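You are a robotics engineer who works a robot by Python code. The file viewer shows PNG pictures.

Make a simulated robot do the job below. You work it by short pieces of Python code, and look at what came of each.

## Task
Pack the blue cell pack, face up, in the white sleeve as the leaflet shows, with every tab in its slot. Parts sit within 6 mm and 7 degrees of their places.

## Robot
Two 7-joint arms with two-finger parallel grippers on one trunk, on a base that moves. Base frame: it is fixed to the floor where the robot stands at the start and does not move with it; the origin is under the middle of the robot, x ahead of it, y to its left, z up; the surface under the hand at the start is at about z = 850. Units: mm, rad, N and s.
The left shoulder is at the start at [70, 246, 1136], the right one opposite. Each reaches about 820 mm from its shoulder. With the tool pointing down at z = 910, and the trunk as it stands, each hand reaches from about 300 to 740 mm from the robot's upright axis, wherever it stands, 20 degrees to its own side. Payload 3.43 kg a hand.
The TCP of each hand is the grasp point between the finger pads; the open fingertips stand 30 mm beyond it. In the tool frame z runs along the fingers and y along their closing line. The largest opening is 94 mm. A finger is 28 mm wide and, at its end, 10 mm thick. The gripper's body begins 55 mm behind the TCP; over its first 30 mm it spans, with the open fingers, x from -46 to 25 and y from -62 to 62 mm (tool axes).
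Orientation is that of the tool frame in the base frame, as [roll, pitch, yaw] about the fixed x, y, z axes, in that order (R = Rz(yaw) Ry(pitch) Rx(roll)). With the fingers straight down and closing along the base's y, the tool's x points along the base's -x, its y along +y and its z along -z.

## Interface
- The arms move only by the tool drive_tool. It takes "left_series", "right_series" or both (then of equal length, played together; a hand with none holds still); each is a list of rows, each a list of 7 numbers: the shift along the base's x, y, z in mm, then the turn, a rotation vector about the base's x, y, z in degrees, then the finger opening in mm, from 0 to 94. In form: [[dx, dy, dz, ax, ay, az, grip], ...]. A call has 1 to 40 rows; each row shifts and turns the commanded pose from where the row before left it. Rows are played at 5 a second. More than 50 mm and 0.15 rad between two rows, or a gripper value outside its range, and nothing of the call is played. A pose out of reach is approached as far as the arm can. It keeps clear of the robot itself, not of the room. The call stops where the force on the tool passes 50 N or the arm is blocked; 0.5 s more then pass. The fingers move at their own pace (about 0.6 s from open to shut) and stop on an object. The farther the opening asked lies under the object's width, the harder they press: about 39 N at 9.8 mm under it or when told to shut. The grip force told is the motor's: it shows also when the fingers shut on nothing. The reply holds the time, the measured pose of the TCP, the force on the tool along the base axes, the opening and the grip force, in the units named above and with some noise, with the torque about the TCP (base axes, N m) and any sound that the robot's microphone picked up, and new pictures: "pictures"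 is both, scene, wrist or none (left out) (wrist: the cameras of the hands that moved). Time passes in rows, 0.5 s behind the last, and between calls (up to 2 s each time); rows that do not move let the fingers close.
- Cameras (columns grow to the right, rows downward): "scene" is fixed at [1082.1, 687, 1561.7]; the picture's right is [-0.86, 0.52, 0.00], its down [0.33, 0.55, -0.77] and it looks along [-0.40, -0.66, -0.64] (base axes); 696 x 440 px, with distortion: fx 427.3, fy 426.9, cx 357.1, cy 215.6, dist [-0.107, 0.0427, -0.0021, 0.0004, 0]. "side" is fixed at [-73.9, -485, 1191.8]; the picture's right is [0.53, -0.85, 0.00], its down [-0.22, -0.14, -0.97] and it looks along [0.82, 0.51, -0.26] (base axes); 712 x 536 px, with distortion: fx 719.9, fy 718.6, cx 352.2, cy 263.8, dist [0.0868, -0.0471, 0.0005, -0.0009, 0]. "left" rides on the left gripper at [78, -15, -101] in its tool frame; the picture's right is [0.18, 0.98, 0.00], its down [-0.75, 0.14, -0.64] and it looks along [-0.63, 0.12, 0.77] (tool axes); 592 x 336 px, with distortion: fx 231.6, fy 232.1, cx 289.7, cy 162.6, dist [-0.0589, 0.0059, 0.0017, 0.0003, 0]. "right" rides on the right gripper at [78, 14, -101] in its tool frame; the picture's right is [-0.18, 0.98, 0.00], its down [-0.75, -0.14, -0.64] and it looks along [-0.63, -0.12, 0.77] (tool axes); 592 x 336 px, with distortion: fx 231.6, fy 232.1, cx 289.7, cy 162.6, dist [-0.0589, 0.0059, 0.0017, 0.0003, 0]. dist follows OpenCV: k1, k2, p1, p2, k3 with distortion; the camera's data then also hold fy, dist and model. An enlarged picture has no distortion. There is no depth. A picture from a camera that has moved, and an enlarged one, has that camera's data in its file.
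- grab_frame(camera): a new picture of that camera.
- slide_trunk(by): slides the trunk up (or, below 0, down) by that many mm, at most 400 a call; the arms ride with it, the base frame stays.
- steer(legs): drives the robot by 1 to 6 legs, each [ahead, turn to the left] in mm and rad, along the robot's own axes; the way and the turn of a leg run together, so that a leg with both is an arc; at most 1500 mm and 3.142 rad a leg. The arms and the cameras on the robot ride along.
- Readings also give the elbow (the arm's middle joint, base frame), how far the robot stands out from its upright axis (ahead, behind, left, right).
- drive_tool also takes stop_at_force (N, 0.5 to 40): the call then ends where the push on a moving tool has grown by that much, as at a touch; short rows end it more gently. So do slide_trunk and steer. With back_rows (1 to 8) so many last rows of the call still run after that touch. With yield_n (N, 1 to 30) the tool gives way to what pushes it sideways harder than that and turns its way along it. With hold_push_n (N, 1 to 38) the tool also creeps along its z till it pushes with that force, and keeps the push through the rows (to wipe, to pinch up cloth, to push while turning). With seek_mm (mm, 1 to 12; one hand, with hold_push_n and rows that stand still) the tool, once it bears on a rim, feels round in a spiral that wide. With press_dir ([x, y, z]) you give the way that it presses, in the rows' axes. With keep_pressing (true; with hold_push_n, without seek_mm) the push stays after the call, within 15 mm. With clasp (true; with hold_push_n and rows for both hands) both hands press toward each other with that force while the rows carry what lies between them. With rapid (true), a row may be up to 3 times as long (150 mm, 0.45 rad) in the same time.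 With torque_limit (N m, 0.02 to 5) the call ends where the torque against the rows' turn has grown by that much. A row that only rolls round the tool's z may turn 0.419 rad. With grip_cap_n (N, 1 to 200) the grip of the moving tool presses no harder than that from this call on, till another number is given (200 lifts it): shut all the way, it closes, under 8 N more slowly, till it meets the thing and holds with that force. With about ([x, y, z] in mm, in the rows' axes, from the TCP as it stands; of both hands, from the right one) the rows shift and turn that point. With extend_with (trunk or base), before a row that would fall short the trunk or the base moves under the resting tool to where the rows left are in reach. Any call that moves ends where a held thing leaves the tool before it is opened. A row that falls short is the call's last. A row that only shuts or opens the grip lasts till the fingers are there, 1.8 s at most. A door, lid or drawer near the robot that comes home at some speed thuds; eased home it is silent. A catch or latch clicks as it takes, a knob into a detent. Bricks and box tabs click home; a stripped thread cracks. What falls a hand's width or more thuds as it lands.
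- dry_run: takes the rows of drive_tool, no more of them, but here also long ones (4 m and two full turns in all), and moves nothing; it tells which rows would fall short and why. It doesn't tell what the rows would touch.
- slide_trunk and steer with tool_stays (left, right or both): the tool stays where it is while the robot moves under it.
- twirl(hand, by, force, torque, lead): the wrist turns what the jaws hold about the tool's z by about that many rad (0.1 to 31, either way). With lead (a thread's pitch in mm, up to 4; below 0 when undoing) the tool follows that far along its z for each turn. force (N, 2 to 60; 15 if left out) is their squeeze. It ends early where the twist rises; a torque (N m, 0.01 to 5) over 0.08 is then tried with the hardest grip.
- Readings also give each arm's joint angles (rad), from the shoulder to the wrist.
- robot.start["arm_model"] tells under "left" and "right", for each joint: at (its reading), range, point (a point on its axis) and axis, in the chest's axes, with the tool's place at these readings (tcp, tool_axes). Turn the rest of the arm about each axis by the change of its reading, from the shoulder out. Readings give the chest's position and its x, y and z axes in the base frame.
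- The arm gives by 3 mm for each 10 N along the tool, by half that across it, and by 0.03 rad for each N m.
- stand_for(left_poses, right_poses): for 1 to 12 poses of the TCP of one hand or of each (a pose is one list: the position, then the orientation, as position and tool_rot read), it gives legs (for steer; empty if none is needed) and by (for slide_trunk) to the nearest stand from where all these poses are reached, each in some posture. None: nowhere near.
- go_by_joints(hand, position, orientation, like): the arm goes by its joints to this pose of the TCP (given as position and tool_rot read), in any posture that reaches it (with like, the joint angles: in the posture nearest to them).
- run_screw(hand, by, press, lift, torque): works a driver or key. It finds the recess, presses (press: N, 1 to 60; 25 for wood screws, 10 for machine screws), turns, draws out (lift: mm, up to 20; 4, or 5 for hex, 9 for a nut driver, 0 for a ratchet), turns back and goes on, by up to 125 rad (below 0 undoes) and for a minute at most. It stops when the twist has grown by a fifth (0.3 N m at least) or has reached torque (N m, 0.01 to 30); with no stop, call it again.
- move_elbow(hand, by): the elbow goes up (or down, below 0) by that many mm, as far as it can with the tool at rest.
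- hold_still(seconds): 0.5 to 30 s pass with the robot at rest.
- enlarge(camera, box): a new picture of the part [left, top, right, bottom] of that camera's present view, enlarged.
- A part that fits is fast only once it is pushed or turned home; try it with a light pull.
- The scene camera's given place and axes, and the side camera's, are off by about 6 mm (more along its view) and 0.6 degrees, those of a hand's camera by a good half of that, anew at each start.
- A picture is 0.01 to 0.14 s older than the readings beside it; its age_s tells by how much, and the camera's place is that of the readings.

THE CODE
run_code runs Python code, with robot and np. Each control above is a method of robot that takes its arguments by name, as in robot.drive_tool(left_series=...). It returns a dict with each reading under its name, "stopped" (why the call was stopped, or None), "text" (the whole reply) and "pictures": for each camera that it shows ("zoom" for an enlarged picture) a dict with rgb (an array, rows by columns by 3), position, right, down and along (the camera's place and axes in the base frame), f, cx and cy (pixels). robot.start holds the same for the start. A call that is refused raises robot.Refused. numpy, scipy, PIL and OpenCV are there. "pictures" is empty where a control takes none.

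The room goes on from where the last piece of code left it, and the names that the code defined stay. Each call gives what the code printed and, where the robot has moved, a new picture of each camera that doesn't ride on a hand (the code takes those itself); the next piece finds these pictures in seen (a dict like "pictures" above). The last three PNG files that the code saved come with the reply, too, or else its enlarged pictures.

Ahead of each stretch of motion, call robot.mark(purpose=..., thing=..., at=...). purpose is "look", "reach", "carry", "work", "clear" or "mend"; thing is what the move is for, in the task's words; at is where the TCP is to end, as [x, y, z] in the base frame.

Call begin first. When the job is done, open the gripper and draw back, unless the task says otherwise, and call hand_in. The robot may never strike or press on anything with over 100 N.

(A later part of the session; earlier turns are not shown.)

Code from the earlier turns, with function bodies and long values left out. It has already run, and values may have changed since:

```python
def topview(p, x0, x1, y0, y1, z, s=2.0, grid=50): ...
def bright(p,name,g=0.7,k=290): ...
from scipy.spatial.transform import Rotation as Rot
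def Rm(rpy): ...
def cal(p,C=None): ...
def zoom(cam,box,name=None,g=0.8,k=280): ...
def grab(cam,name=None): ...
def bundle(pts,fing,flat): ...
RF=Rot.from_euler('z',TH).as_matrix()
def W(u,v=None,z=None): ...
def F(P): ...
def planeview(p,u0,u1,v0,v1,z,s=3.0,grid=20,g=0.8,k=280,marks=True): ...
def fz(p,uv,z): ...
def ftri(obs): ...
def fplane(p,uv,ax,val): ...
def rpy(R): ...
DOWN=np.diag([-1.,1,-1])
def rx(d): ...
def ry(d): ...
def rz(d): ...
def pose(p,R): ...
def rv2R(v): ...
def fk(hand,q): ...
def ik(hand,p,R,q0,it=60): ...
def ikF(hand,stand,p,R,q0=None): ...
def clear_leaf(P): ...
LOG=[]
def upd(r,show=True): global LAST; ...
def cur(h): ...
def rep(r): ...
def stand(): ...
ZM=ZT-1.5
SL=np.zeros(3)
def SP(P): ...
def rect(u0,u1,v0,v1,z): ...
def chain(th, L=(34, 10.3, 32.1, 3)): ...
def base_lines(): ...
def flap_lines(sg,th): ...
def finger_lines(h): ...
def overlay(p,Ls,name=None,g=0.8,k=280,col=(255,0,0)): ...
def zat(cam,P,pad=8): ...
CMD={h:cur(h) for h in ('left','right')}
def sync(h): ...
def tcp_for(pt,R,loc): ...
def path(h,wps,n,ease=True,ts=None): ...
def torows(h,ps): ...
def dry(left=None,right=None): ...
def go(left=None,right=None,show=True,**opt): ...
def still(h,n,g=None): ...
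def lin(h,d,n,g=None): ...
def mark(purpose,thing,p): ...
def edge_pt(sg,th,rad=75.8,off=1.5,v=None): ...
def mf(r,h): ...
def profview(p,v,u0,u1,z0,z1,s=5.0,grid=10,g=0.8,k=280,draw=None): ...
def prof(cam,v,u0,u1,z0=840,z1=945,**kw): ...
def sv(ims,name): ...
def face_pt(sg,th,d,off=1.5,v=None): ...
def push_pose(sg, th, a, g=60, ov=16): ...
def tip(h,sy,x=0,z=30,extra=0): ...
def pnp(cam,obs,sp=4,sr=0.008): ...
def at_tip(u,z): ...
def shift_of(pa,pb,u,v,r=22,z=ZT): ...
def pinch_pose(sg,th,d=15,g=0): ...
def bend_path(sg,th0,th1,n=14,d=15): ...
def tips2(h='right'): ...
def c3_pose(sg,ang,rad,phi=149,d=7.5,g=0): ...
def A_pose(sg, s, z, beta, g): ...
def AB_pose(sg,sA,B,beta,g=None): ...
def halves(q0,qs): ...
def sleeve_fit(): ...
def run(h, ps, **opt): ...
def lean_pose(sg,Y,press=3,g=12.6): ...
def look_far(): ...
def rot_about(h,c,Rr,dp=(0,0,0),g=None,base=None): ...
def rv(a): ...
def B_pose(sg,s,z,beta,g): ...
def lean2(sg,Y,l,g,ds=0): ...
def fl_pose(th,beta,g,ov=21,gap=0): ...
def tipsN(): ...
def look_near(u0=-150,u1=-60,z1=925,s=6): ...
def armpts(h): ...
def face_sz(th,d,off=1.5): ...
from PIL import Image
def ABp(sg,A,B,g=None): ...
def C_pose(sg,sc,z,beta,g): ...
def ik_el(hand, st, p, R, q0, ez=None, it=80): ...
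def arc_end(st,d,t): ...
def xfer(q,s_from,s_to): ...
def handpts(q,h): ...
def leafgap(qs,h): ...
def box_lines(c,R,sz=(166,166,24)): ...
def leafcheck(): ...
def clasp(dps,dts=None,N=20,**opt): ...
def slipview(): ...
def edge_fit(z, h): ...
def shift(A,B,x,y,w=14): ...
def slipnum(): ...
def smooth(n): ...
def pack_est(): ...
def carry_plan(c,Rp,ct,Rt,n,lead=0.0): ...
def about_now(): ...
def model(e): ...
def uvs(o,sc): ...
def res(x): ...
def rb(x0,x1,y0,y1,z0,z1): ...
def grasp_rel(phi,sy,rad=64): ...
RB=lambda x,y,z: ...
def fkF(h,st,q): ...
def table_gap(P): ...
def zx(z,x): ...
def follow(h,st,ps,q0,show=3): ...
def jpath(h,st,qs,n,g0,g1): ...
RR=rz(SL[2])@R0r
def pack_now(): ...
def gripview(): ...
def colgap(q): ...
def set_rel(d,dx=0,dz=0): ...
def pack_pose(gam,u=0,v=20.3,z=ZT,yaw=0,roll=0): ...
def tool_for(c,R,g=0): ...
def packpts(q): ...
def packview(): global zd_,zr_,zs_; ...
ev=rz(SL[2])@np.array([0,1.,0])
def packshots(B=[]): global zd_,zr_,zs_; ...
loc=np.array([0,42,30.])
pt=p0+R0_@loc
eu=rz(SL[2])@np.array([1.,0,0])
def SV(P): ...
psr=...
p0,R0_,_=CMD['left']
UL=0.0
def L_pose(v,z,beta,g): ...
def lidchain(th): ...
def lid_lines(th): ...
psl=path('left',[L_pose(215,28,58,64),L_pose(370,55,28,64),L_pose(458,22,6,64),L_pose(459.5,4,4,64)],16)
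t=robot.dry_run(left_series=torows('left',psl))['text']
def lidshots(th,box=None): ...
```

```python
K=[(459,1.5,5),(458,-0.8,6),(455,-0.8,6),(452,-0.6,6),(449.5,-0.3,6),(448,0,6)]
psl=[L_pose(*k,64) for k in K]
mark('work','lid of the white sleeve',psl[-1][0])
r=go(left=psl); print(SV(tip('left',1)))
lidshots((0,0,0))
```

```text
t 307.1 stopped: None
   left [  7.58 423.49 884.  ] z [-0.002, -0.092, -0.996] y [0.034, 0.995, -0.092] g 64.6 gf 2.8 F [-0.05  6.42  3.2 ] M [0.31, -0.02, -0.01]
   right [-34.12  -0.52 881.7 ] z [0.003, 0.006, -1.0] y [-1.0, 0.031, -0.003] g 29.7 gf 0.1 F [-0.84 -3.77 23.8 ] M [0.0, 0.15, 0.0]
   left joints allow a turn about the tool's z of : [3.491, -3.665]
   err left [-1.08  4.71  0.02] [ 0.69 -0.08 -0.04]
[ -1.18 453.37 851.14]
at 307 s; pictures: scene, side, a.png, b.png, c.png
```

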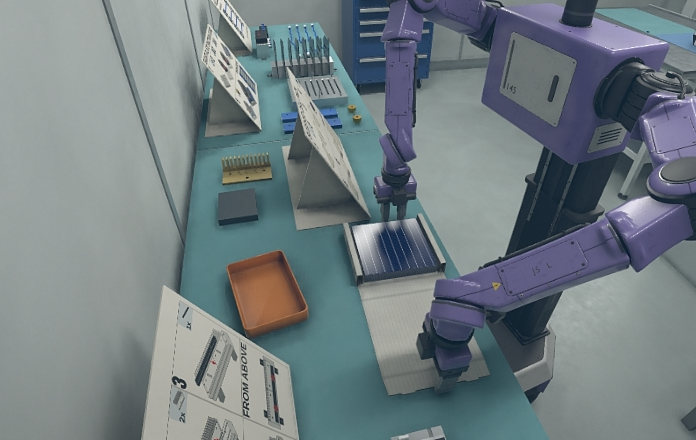

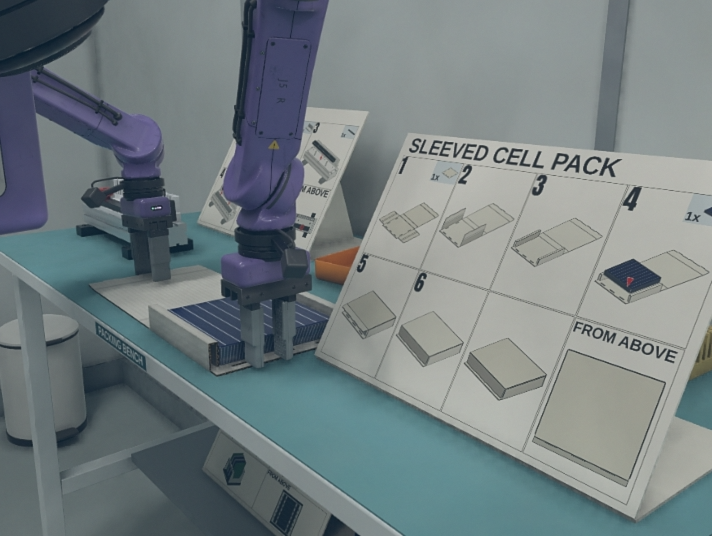

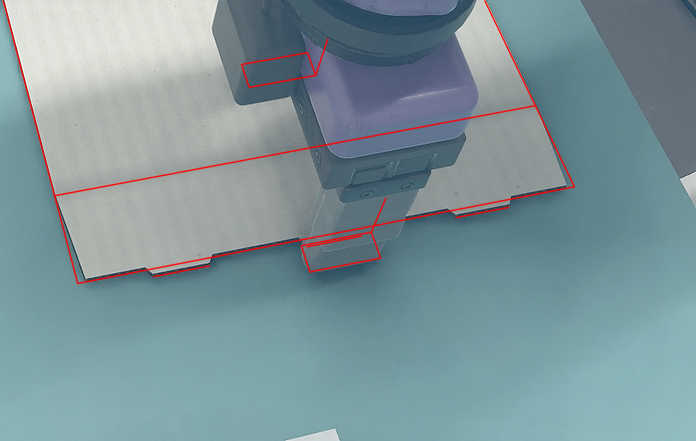

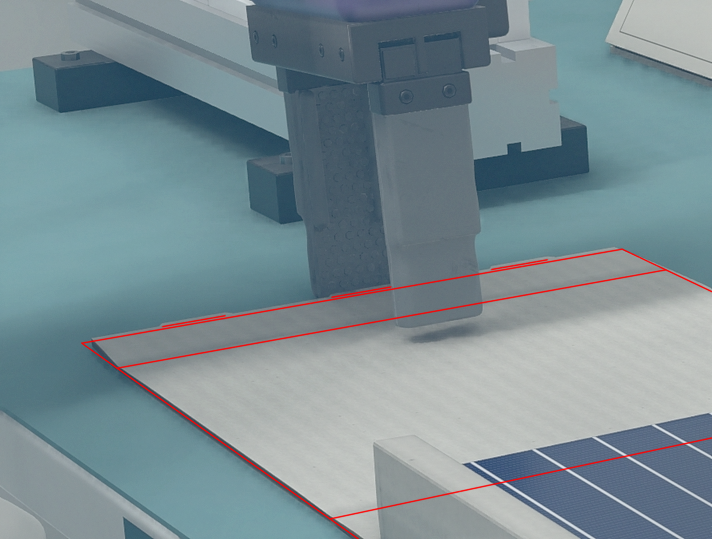

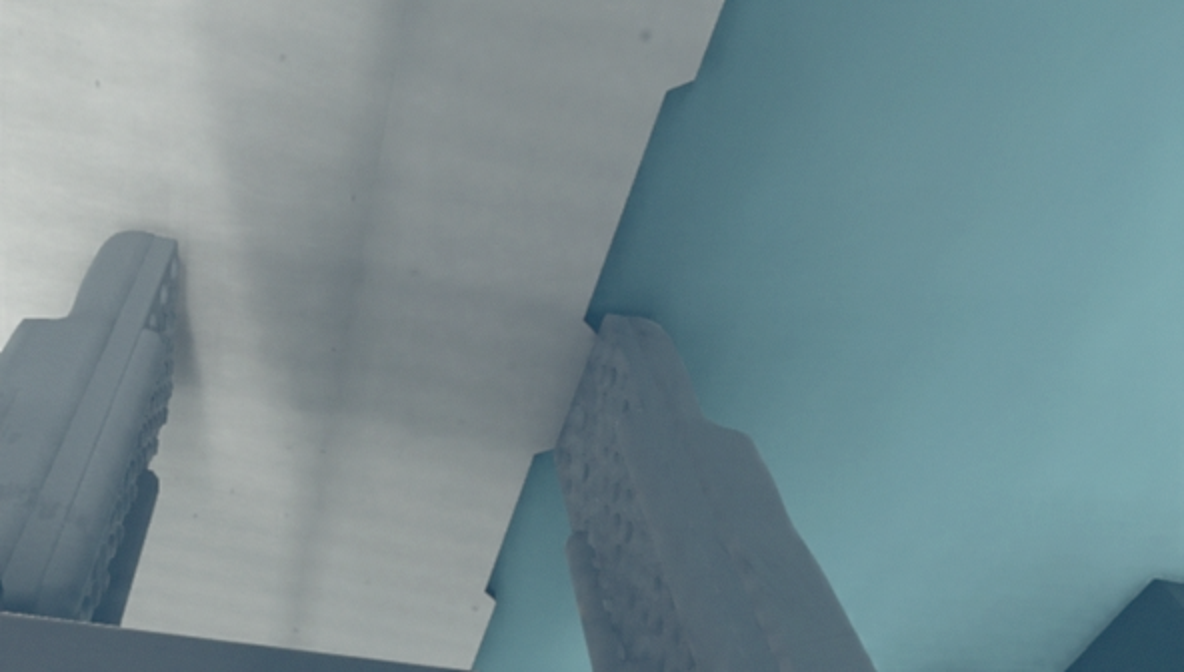

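```python
def arc1(phi,rad,beta,g=64): f=np.radians(phi); return L_pose(195+rad*np.cos(f),rad*np.sin(f),beta,g)
psl=[arc1(f,252.5-0.02*f,6) for f in (0.7,1.8,3.2,5,7,9,11,13,14.5)]
mark('work','lid of the white sleeve',psl[-1][0])
r=run('left',psl); print(SV(tip('left',1)))
lidshots((8,7,1),1)
```

```text
t 309.2 stopped: None
   left [  7.36 412.23 946.3 ] z [-0.003, -0.103, -0.995] y [0.036, 0.994, -0.103] g 64.0 gf 0.1 F [-0.06  0.51 -0.7 ] M [-0.03, -0.02, 0.0]
   right [-34.21  -0.55 881.7 ] z [0.004, 0.007, -1.0] y [-1.0, 0.03, -0.004] g 29.7 gf 0.0 F [-0.59 -1.99 22.7 ] M [0.08, 0.14, 0.05]
   left joints allow a turn about the tool's z of : [3.665, -3.665]
[ -0.97 441.45 913.15]
at 309 s; pictures: scene, side, a.png, b.png, c.png
```

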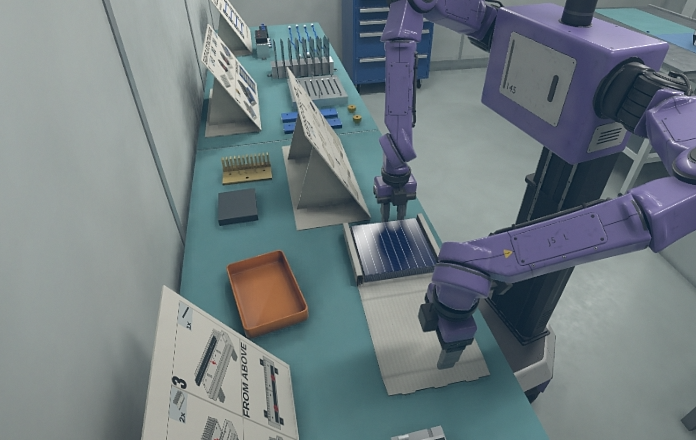

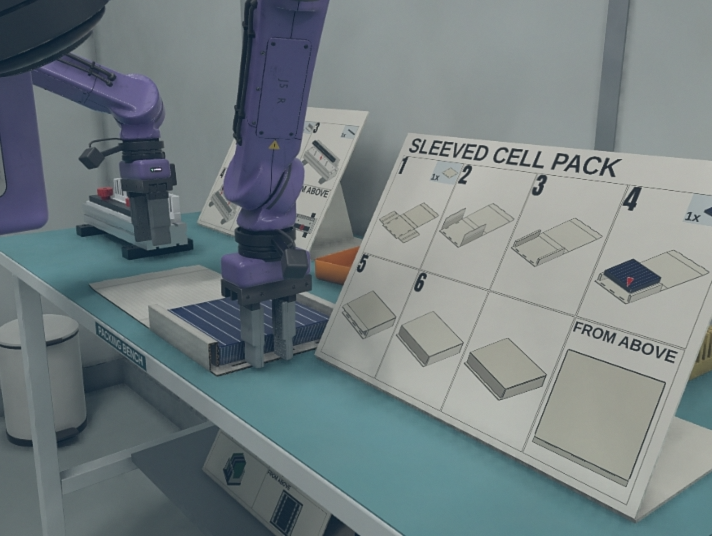

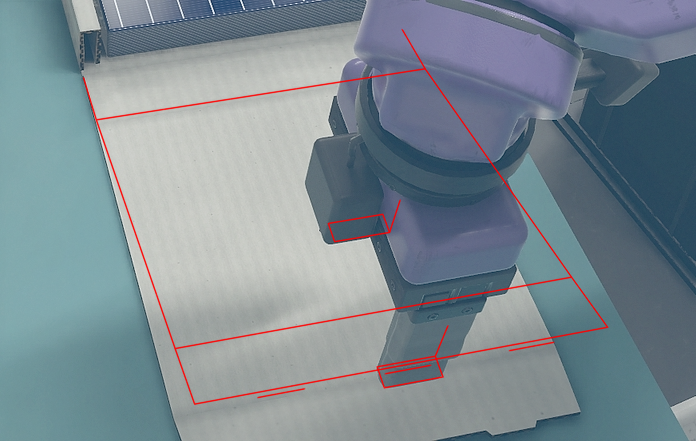

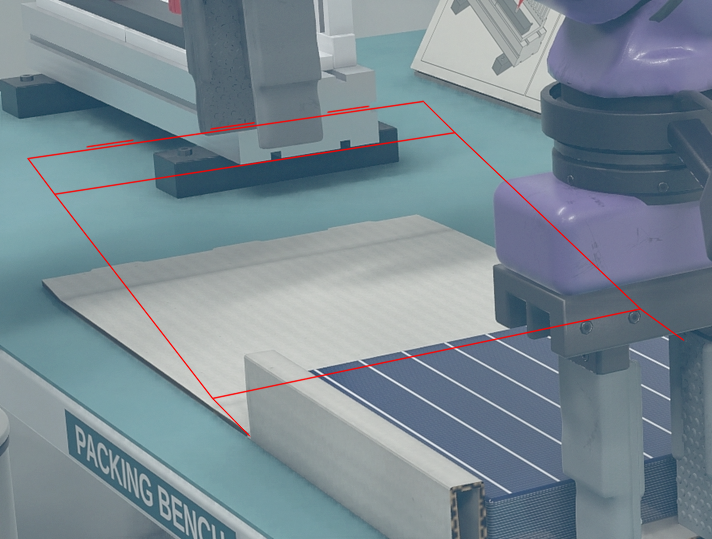

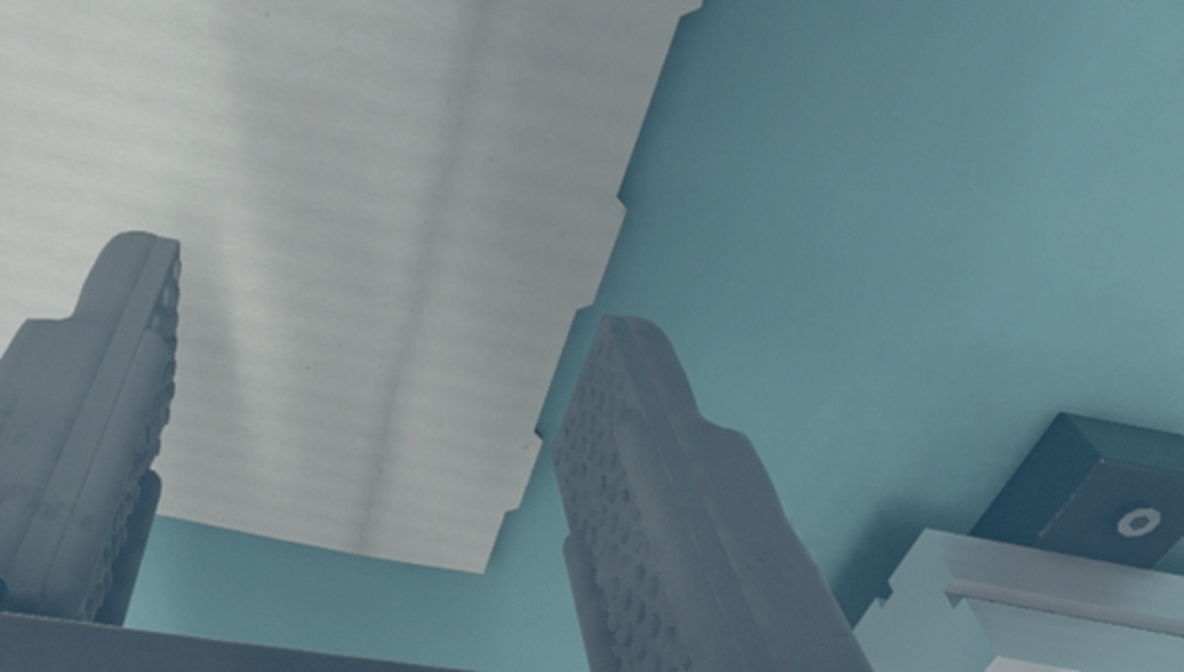

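```python
lidshots((0,0,0))
a=Image.open('b.png'); a.resize((a.width*2,a.height*2),Image.BICUBIC).save('b.png')
```

```text
at 309 s; pictures: a.png, c.png, b.png
```

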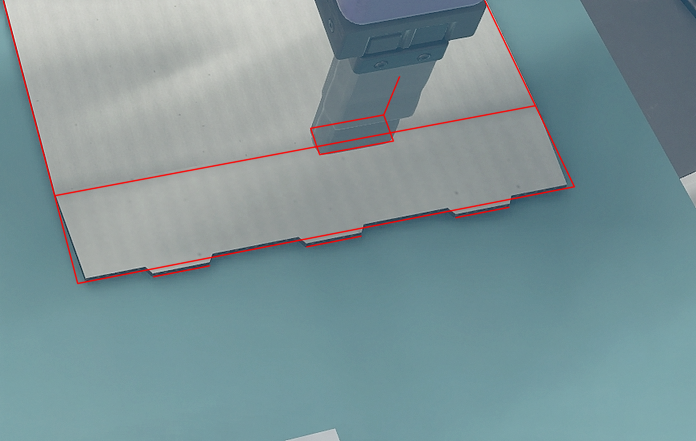

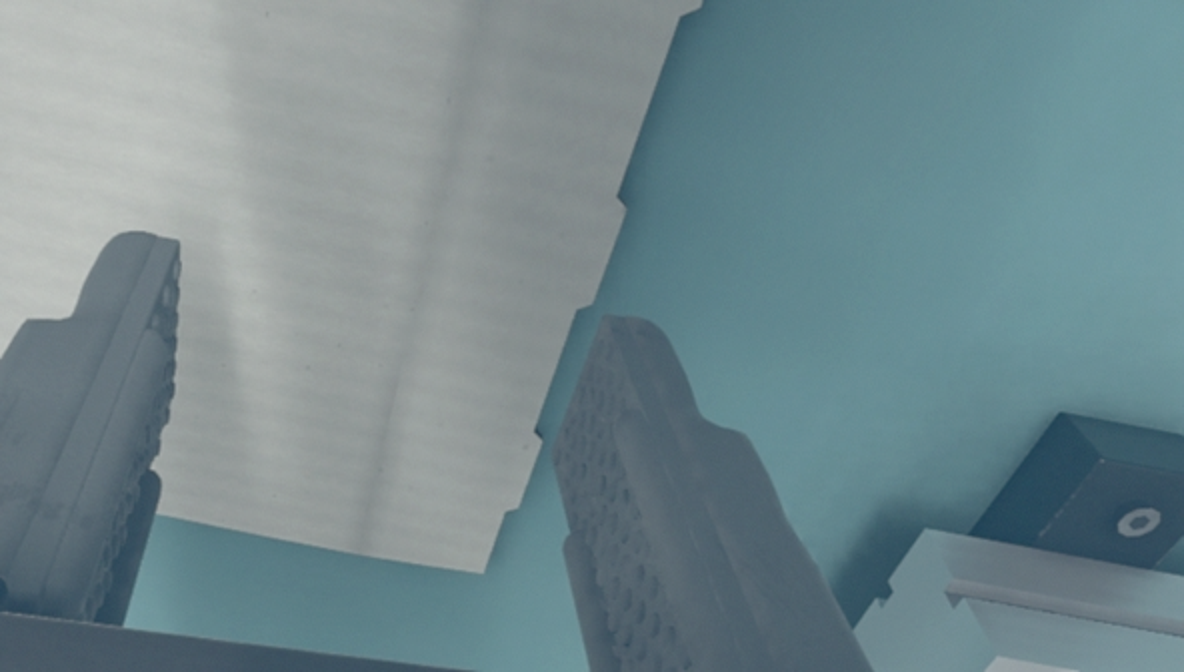

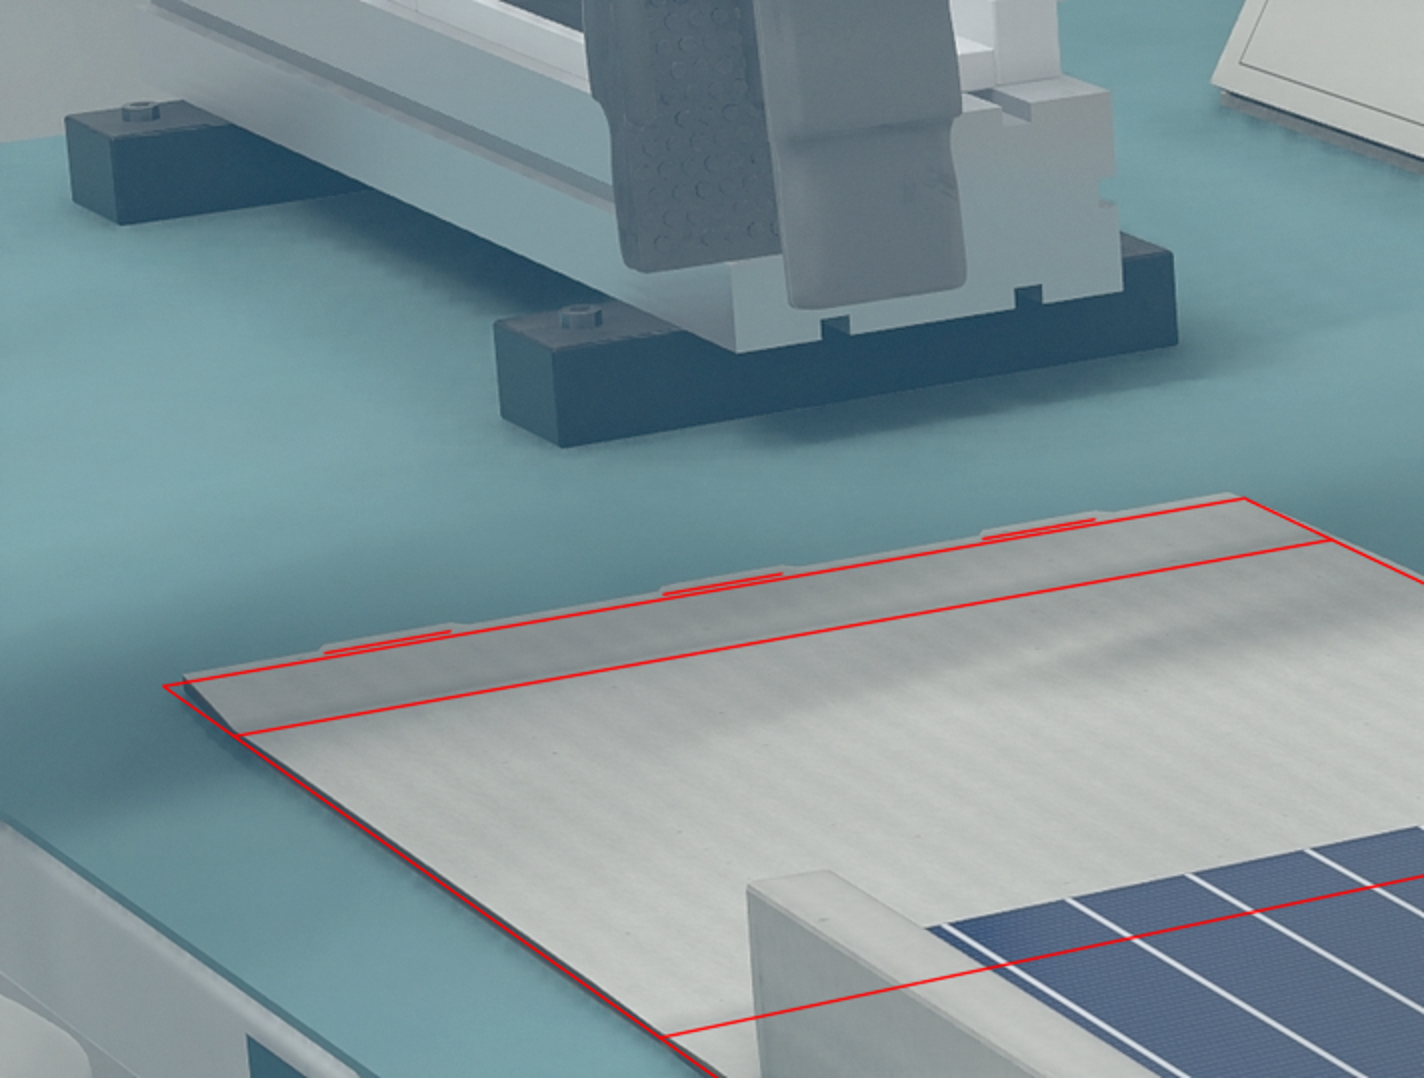

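```python
for l in LOG:
    if 'right_position' not in l: continue
    t=l['time_s']
    if 15<t<62 or 152<t<172:
        p=F(l['right_position']); R=RF.T@Rm(l['right_tool_rot']); g=l['right_gripper_width']; sg=-1 if t<100 else 1
        print(t,p+R@[0,sg*g/2,30],'z',np.round(R[:,2],3).tolist(),g,np.round(np.array(l['right_ft_force'])@RF,1),l['stopped'])
```

```text
16.3 [-90.5   93.61 907.75] z [0.211, 0.002, -0.977] 59.5 [-2.9 -0.5 -0.1] None
18.8 [-20.23  96.82 888.47] z [-0.304, 0.001, -0.953] 58.9 [-1.7 -1.4  0.9] None
23.4 [182.55  98.   852.37] z [-0.072, -0.003, -0.997] 81.2 [-0.7  0.2  0.4] None
24.6 [183.05  98.69 849.67] z [-0.072, -0.003, -0.997] 81.2 [-0.2 -0.1  1.2] stopped in row 3 (right hand): the force on the tool changed by as much as was asked; the commanded pose now lies on the row's line, as far along as the tool got
27.7 [175.7   98.35 851.07] z [-0.072, -0.005, -0.997] 81.3 [ 0.5 -0.3  0.3] stopped in row 11 (right hand): the force on the tool changed by as much as was asked; the commanded pose now lies on the row's line, as far along as the tool got
29.7 [161.82  98.6  883.28] z [-0.066, -0.003, -0.998] 79.0 [-0.5 -0.3  0.1] None
31.3 [180.1   98.24 850.5 ] z [-0.068, -0.006, -0.998] 79.0 [-0.3 -0.6  0.4] None
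33.9 [134.82  97.63 907.88] z [-0.066, -0.003, -0.998] 79.0 [-0.7 -0.5  0.4] None
35.8 [179.68  99.74 851.66] z [-0.069, -0.007, -0.998] 79.0 [-0.8  0.1  0.6] None
37.5 [174.36  99.06 851.79] z [-0.06, 0.0, -0.998] 79.4 [5.6 1.3 2.7] None
38.7 [174.42  98.83 851.6 ] z [-0.054, -0.001, -0.999] 79.9 [8.1 1.1 5.9] None
40.8 [174.81  99.31 858.53] z [-0.064, 0.001, -0.998] 79.5 [ 5.   2.4 -0.3] None
44.4 [153.33  97.47 877.24] z [-0.07, -0.003, -0.998] 78.6 [0.6 0.  0.1] None
45.8 [178.    98.41 850.3 ] z [-0.071, -0.003, -0.998] 78.6 [0.2 0.1 1.2] None
46.5 [178.06  98.5  850.14] z [-0.062, -0.001, -0.998] 78.4 [-1.5 -1.9  8.3] None
47.8 [176.54  99.19 850.45] z [-0.045, -0.002, -0.999] 79.9 [ 7.1 -0.8  9.3] None
49.3 [174.8   98.29 850.52] z [-0.051, -0.001, -0.999] 79.9 [8.7 1.5 4.6] None
52.1 [163.96  98.98 888.6 ] z [-0.065, -0.004, -0.998] 79.3 [ 4.1 -1.  -0.1] None
54.6 [ 93.69  98.52 910.69] z [0.035, -0.004, -0.999] 79.1 [2.5 0.5 1.3] None
57.7 [ 94.79  95.96 910.87] z [0.199, 0.002, -0.98] 1.7 [ 1.6 -0.8  0.2] None
61.0 [127.36  96.41 877.03] z [0.867, -0.001, -0.499] 2.3 [13.4 -0.9  8.9] None
153.2 [ 83.32  93.14 885.47] z [0.055, -0.004, -0.998] 24.3 [-9.  -5.3 29.5] None
154.5 [ 88.05  94.08 886.73] z [0.06, -0.003, -0.998] 23.8 [-5.  -5.4 29.7] None
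156.6 [ 83.82  92.15 906.44] z [0.071, -0.007, -0.997] 23.4 [ 0.2 -1.1  0.3] None
161.6 [-124.13  101.29  903.57] z [0.125, -0.003, -0.992] 13.9 [-0.4 -0.4  0.5] None
162.5 [-118.26  100.88  904.3 ] z [0.121, -0.008, -0.993] 2.0 [0.4 0.6 0.6] None
164.5 [-113.94   99.93  892.3 ] z [-0.741, 0.023, -0.671] 2.0 [-1.6  0.8 11. ] None
166.6 [-132.21  101.3   872.52] z [-0.853, 0.03, -0.521] 2.0 [8.7 2.1 3.1] None
169.1 [-146.24  102.49  925.32] z [-0.222, 0.008, -0.975] 33.1 [1.4 0.7 0.6] None
171.6 [-118.62  103.05  867.83] z [-0.002, 0.0, -1.0] 33.0 [0.4 1.2 6.6] None
at 309 s; pictures: none, as the robot has not moved
```

```python
UL=-29.3
psl=path('left',[L_pose(457,25,4.5,78),L_pose(458,4,4.3,80)],6)+[L_pose(*k,80) for k in [(457.5,0.5,4.3),(456,-2,4.3),(452,-2,4.3),(448,-1.8,4.3),(445.3,-1.5,4.3),(444,-1.2,4.3)]]
mark('mend','lid of the white sleeve',psl[-1][0])
r=go(left=psl); print(SV(tip('left',1)))
lidshots((0,0,0))
```

```text
t 312.0 stopped: None
   left [-22.08 412.86 883.2 ] z [0.001, -0.058, -0.998] y [0.034, 0.998, -0.058] g 79.9 gf 4.4 F [0.13 9.33 6.3 ] M [0.56, 0.02, -0.04]
   right [-34.25  -0.46 881.7 ] z [0.003, 0.005, -1.0] y [-1.0, 0.031, -0.003] g 29.7 gf 0.0 F [-0.78 -3.96 23.4 ] M [0.02, 0.12, 0.01]
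   left joints allow a turn about the tool's z of : [3.665, -3.84]
   err left [-1.02  6.06  0.69] [ 0.99 -0.21 -0.03]
[-30.4  450.54 850.95]
at 312 s; pictures: scene, side, a.png, b.png, c.png
```

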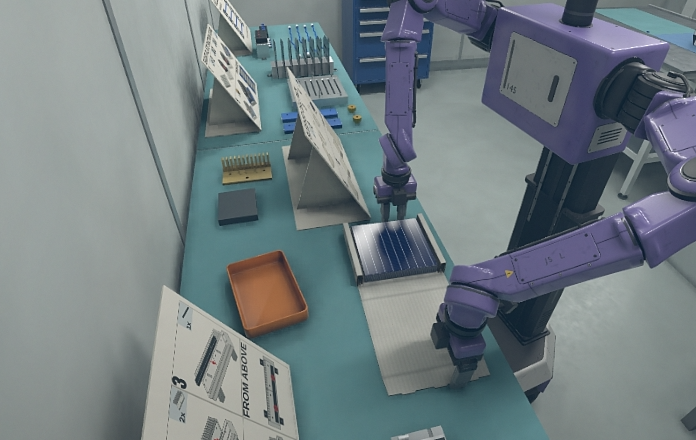

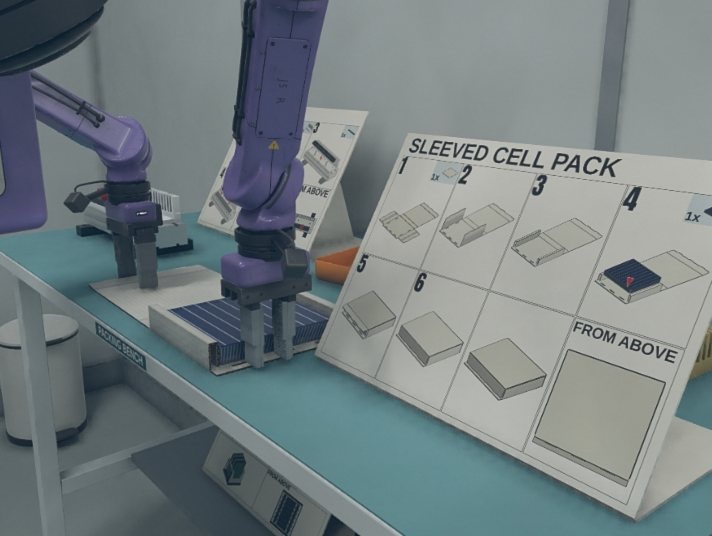

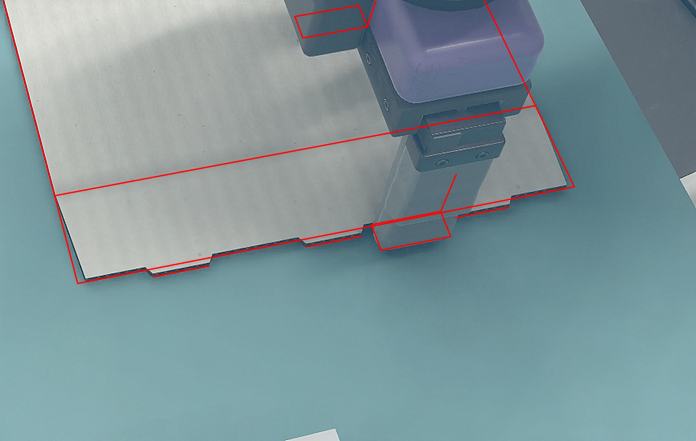

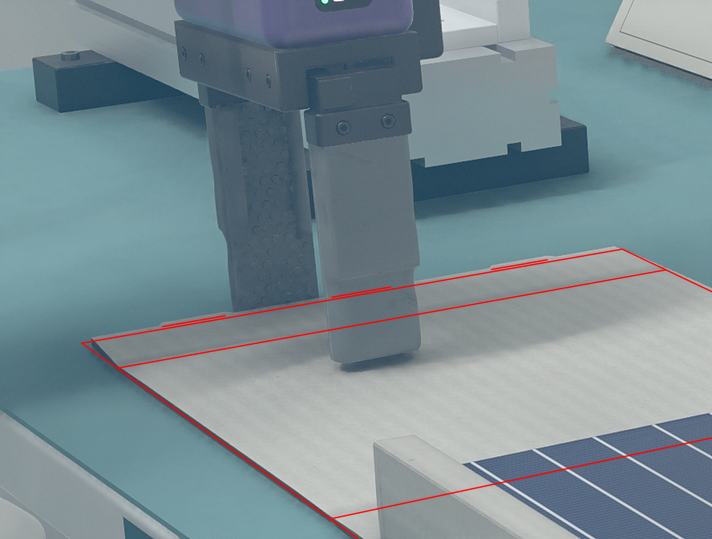

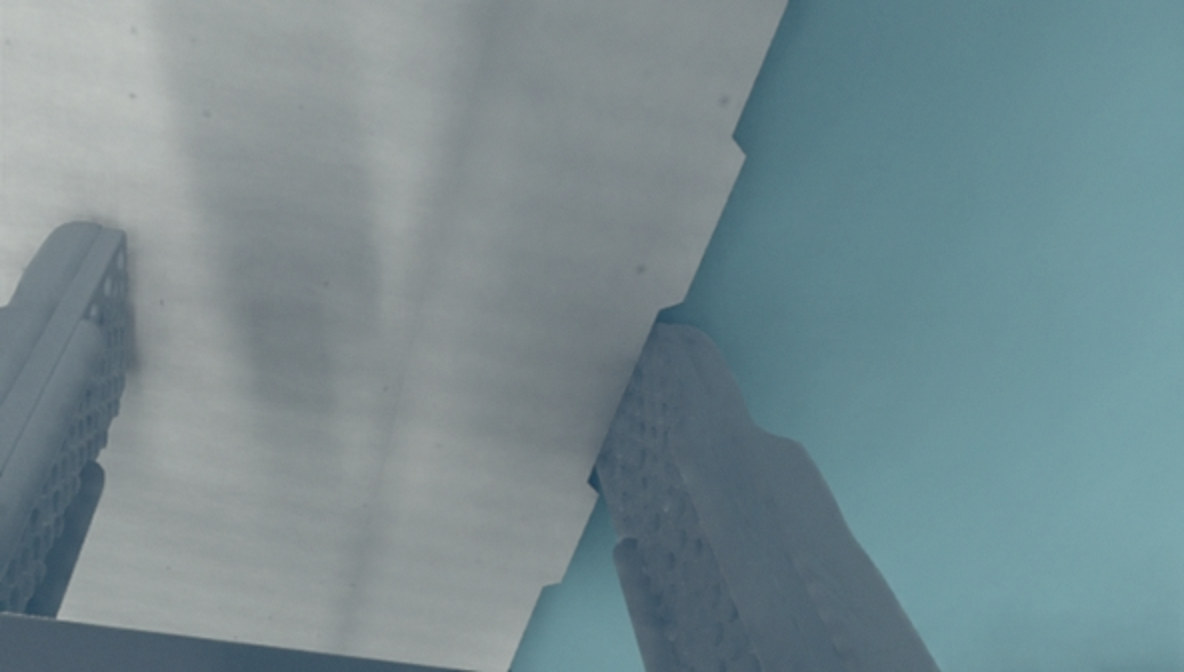

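```python
p0,R0_,_=CMD['left']
psl=[(p0+[0,0,h],R0_,80) for h in (3,7,12,18,24,30,36,42,47,51)]
mark('work','lid of the white sleeve',psl[-1][0])
r=go(left=psl,hold_push_n=7,press_dir=[float(x) for x in RF@(-ev)]); print(SV(tip('left',1)))
lidshots((6,5,1),1)
```

```text
t 314.4 stopped: None
   left [-22.73 407.89 931.7 ] z [0.001, -0.075, -0.997] y [0.035, 0.997, -0.075] g 78.6 gf 0.1 F [ 0.03 -0.73  0.  ] M [-0.05, 0.02, 0.01]
   right [-34.21  -0.55 881.7 ] z [0.003, 0.006, -1.0] y [-1.0, 0.031, -0.003] g 29.2 gf 0.0 F [-0.28 -2.31 22.6 ] M [0.08, 0.11, 0.03]
   left joints allow a turn about the tool's z of : [3.665, -3.665]
   err left [-1.67  1.09 -1.81] [ 0.02 -0.23 -0.09]
[-30.82 444.35 898.85]
at 314 s; pictures: scene, side, a.png, b.png, c.png
```

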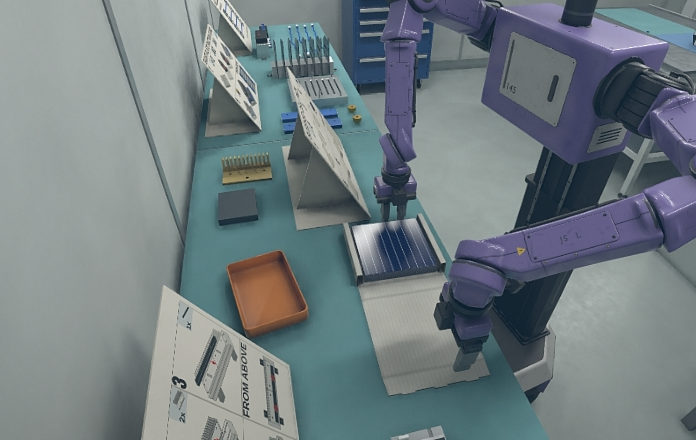

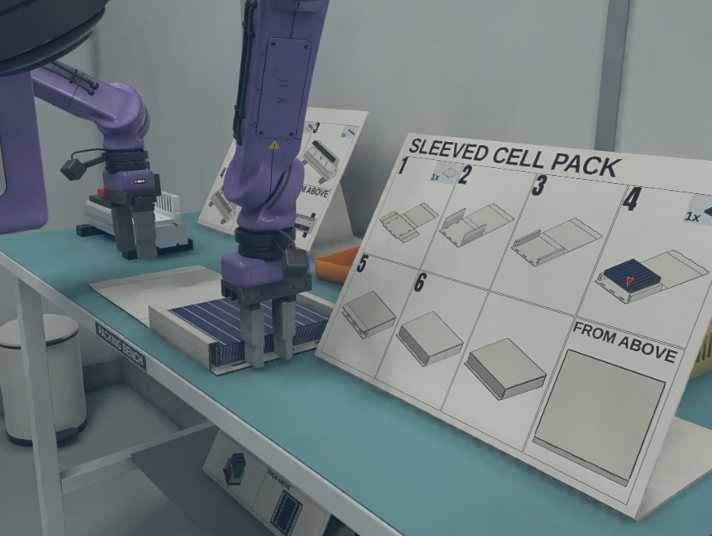

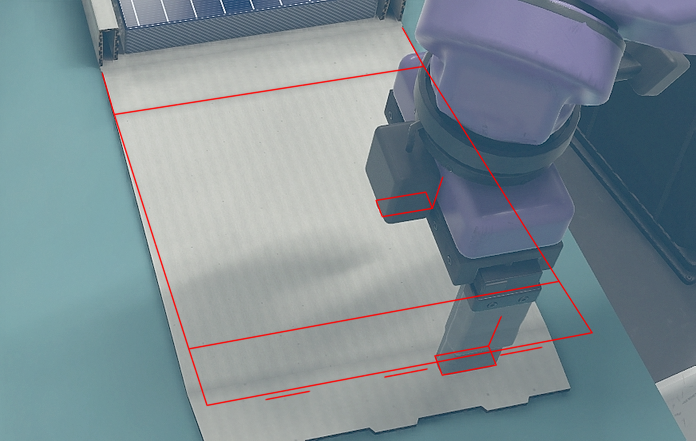

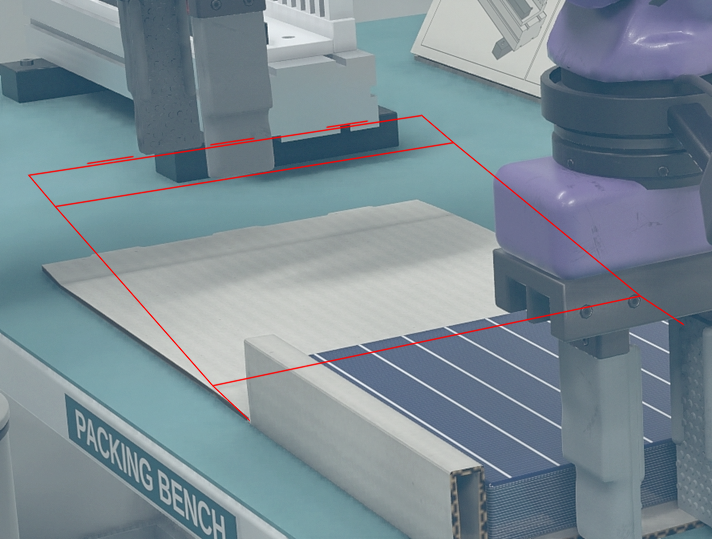

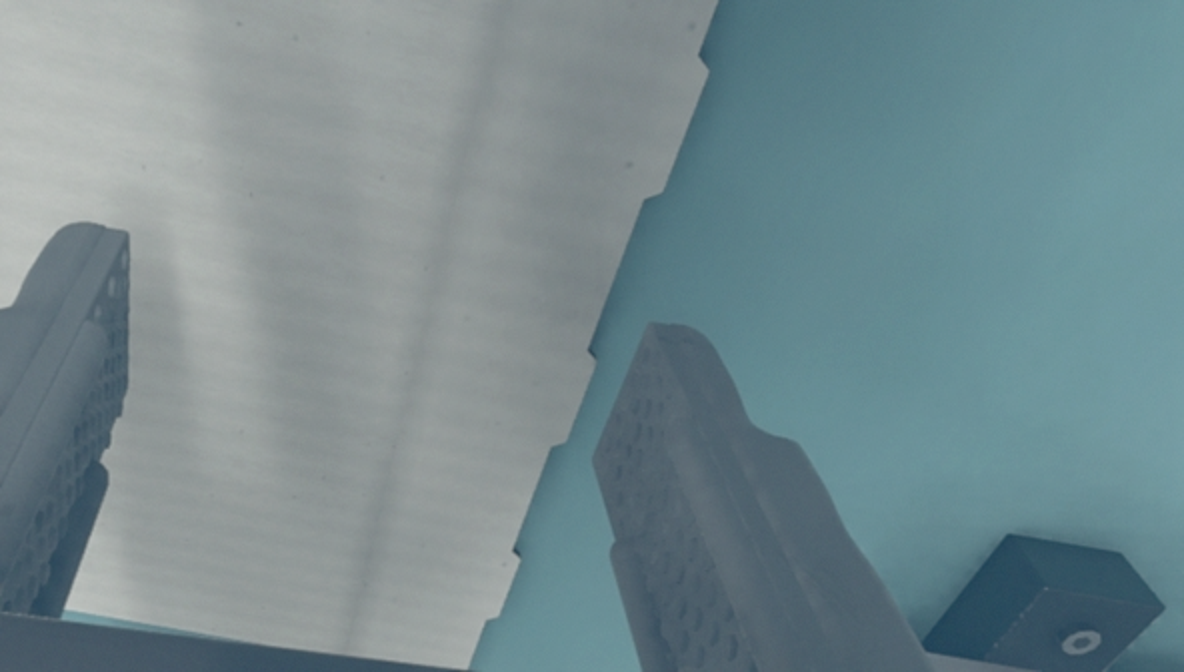

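```python
CMD['left']=(CMD['left'][0]+[1.2,-0.8,1.5],CMD['left'][1],80)
psl=path('left',[L_pose(455,22,4.3,80),L_pose(457,4,4.3,80)],5)+[L_pose(*k,80) for k in [(456.5,0.5,4.1),(455,-2,4),(451,-2.2,4),(447.5,-2,4),(445,-1.7,4),(443.5,-1.4,4)]]
mark('mend','lid of the white sleeve',psl[-1][0])
r=go(left=psl); print(SV(tip('left',1)))
EB=[320,100,384,164]; e0=zoom('left',EB)
psl=[arc1(f,248.5,4) for f in (0.6,1.8,3.3)]
r=run('left',psl); print(SV(tip('left',1)))
lidshots((2,1.5,0)); e1=zoom('left',EB); sv([overlay(e0,[],None,0.6,320),overlay(e1,[],None,0.6,320)],'c.png')
```

```text
t 316.9 stopped: None
   left [-21.16 411.69 881.9 ] z [-0.003, -0.054, -0.999] y [0.029, 0.998, -0.054] g 79.8 gf 4.9 F [1.14 9.14 5.  ] M [0.57, -0.02, 0.0]
   right [-34.25  -0.46 881.7 ] z [0.002, 0.003, -1.0] y [-1.0, 0.03, -0.002] g 29.2 gf 0.0 F [-1.89 -3.8  23.7 ] M [0.05, 0.2, 0.03]
   left joints allow a turn about the tool's z of : [3.665, -3.665]
   err left [-0.08  5.56 -0.22] [0.93 0.03 0.25]
[-29.76 449.48 849.81]
t 318.0 stopped: None
   left [-21.81 419.28 895.7 ] z [-0.002, -0.056, -0.998] y [0.031, 0.998, -0.056] g 65.4 gf 4.8 F [2.02 9.97 0.  ] M [0.34, -0.06, -0.06]
   right [-34.25  -0.46 881.7 ] z [0.002, 0.002, -1.0] y [-1.0, 0.029, -0.002] g 29.2 gf 0.1 F [-1.82 -5.26 24.5 ] M [-0.02, 0.13, 0.06]
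   left joints allow a turn about the tool's z of : [3.665, -3.665]
[-30.54 449.79 863.93]
at 318 s; pictures: scene, side, a.png, b.png, c.png
```

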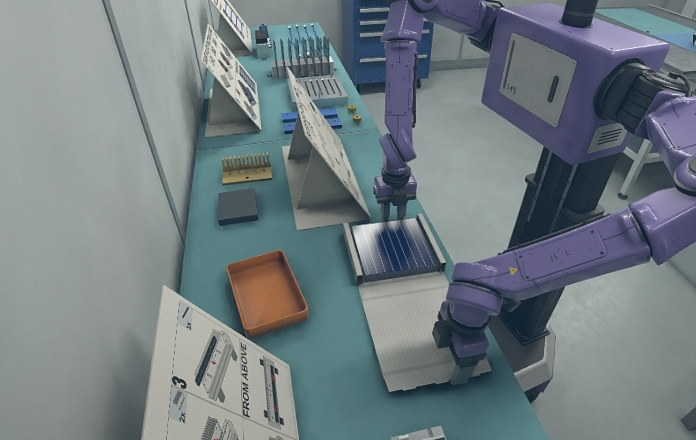

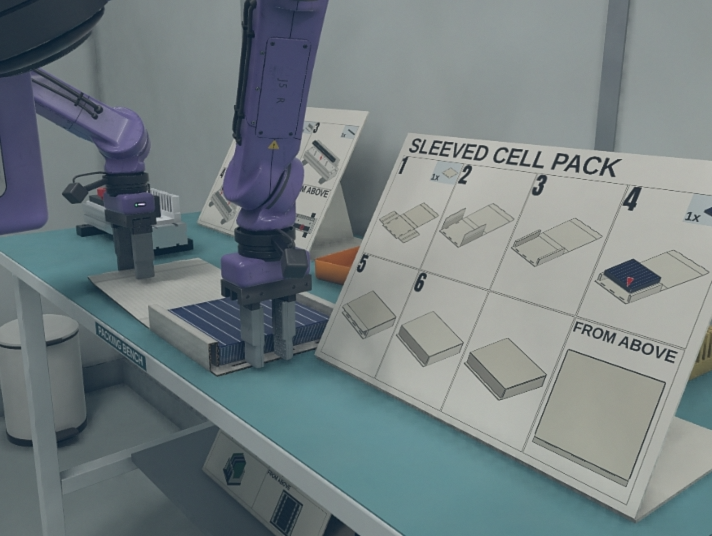

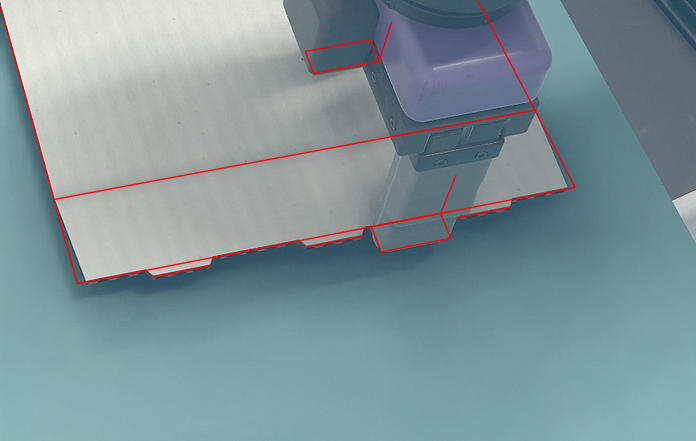

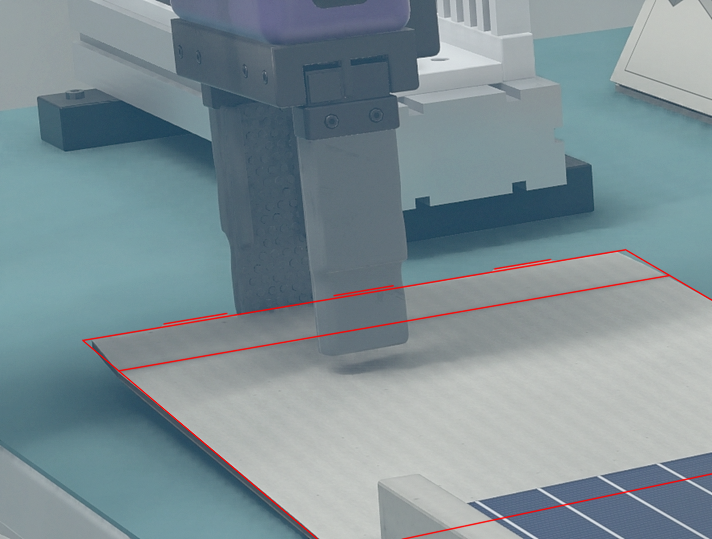

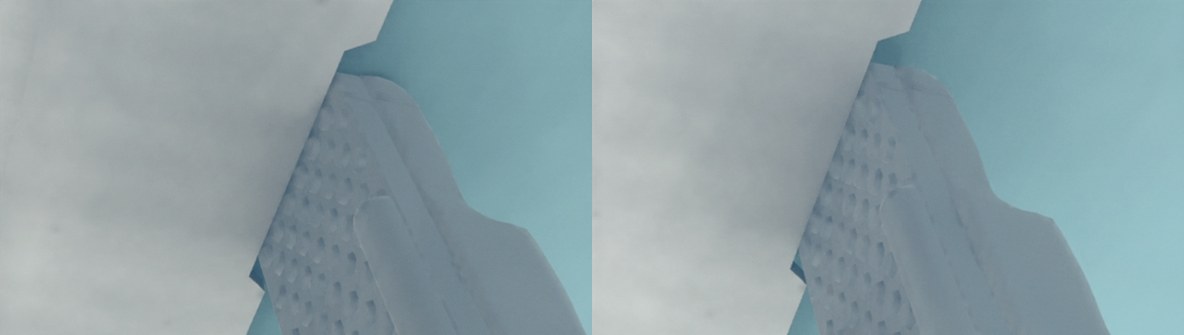

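```python
psl=[arc1(f,rad,b) for f,rad,b in ((4.2,248.5,9),(5.2,248.5,16),(6.2,248.5,23),(7.2,248.5,30),(8,248.3,37),(8.7,248,43),(9.2,248,48))]
mark('work','lid of the white sleeve',psl[-1][0])
r=run('left',psl); print(SV(tip('left',1)))
lidshots((5.5,4.5,0.5)); e1=zoom('left',EB); sv([overlay(e0,[],None,0.6,320),overlay(e1,[],None,0.6,320)],'c.png')
```

```text
t 319.8 stopped: None
   left [-21.51 442.18 932.7 ] z [-0.026, -0.743, -0.669] y [0.025, 0.669, -0.743] g 64.4 gf 0.0 F [-0.82  0.25  0.8 ] M [0.0, -0.01, 0.01]
   right [-34.18  -0.65 881.7 ] z [0.005, 0.007, -1.0] y [-1.0, 0.028, -0.005] g 29.2 gf 0.0 F [-0.56 -2.41 22.8 ] M [0.06, 0.14, 0.05]
   left joints allow a turn about the tool's z of : [3.142, -3.316]
[-30.88 440.96 888.7 ]
at 320 s; pictures: scene, side, a.png, b.png, c.png
```

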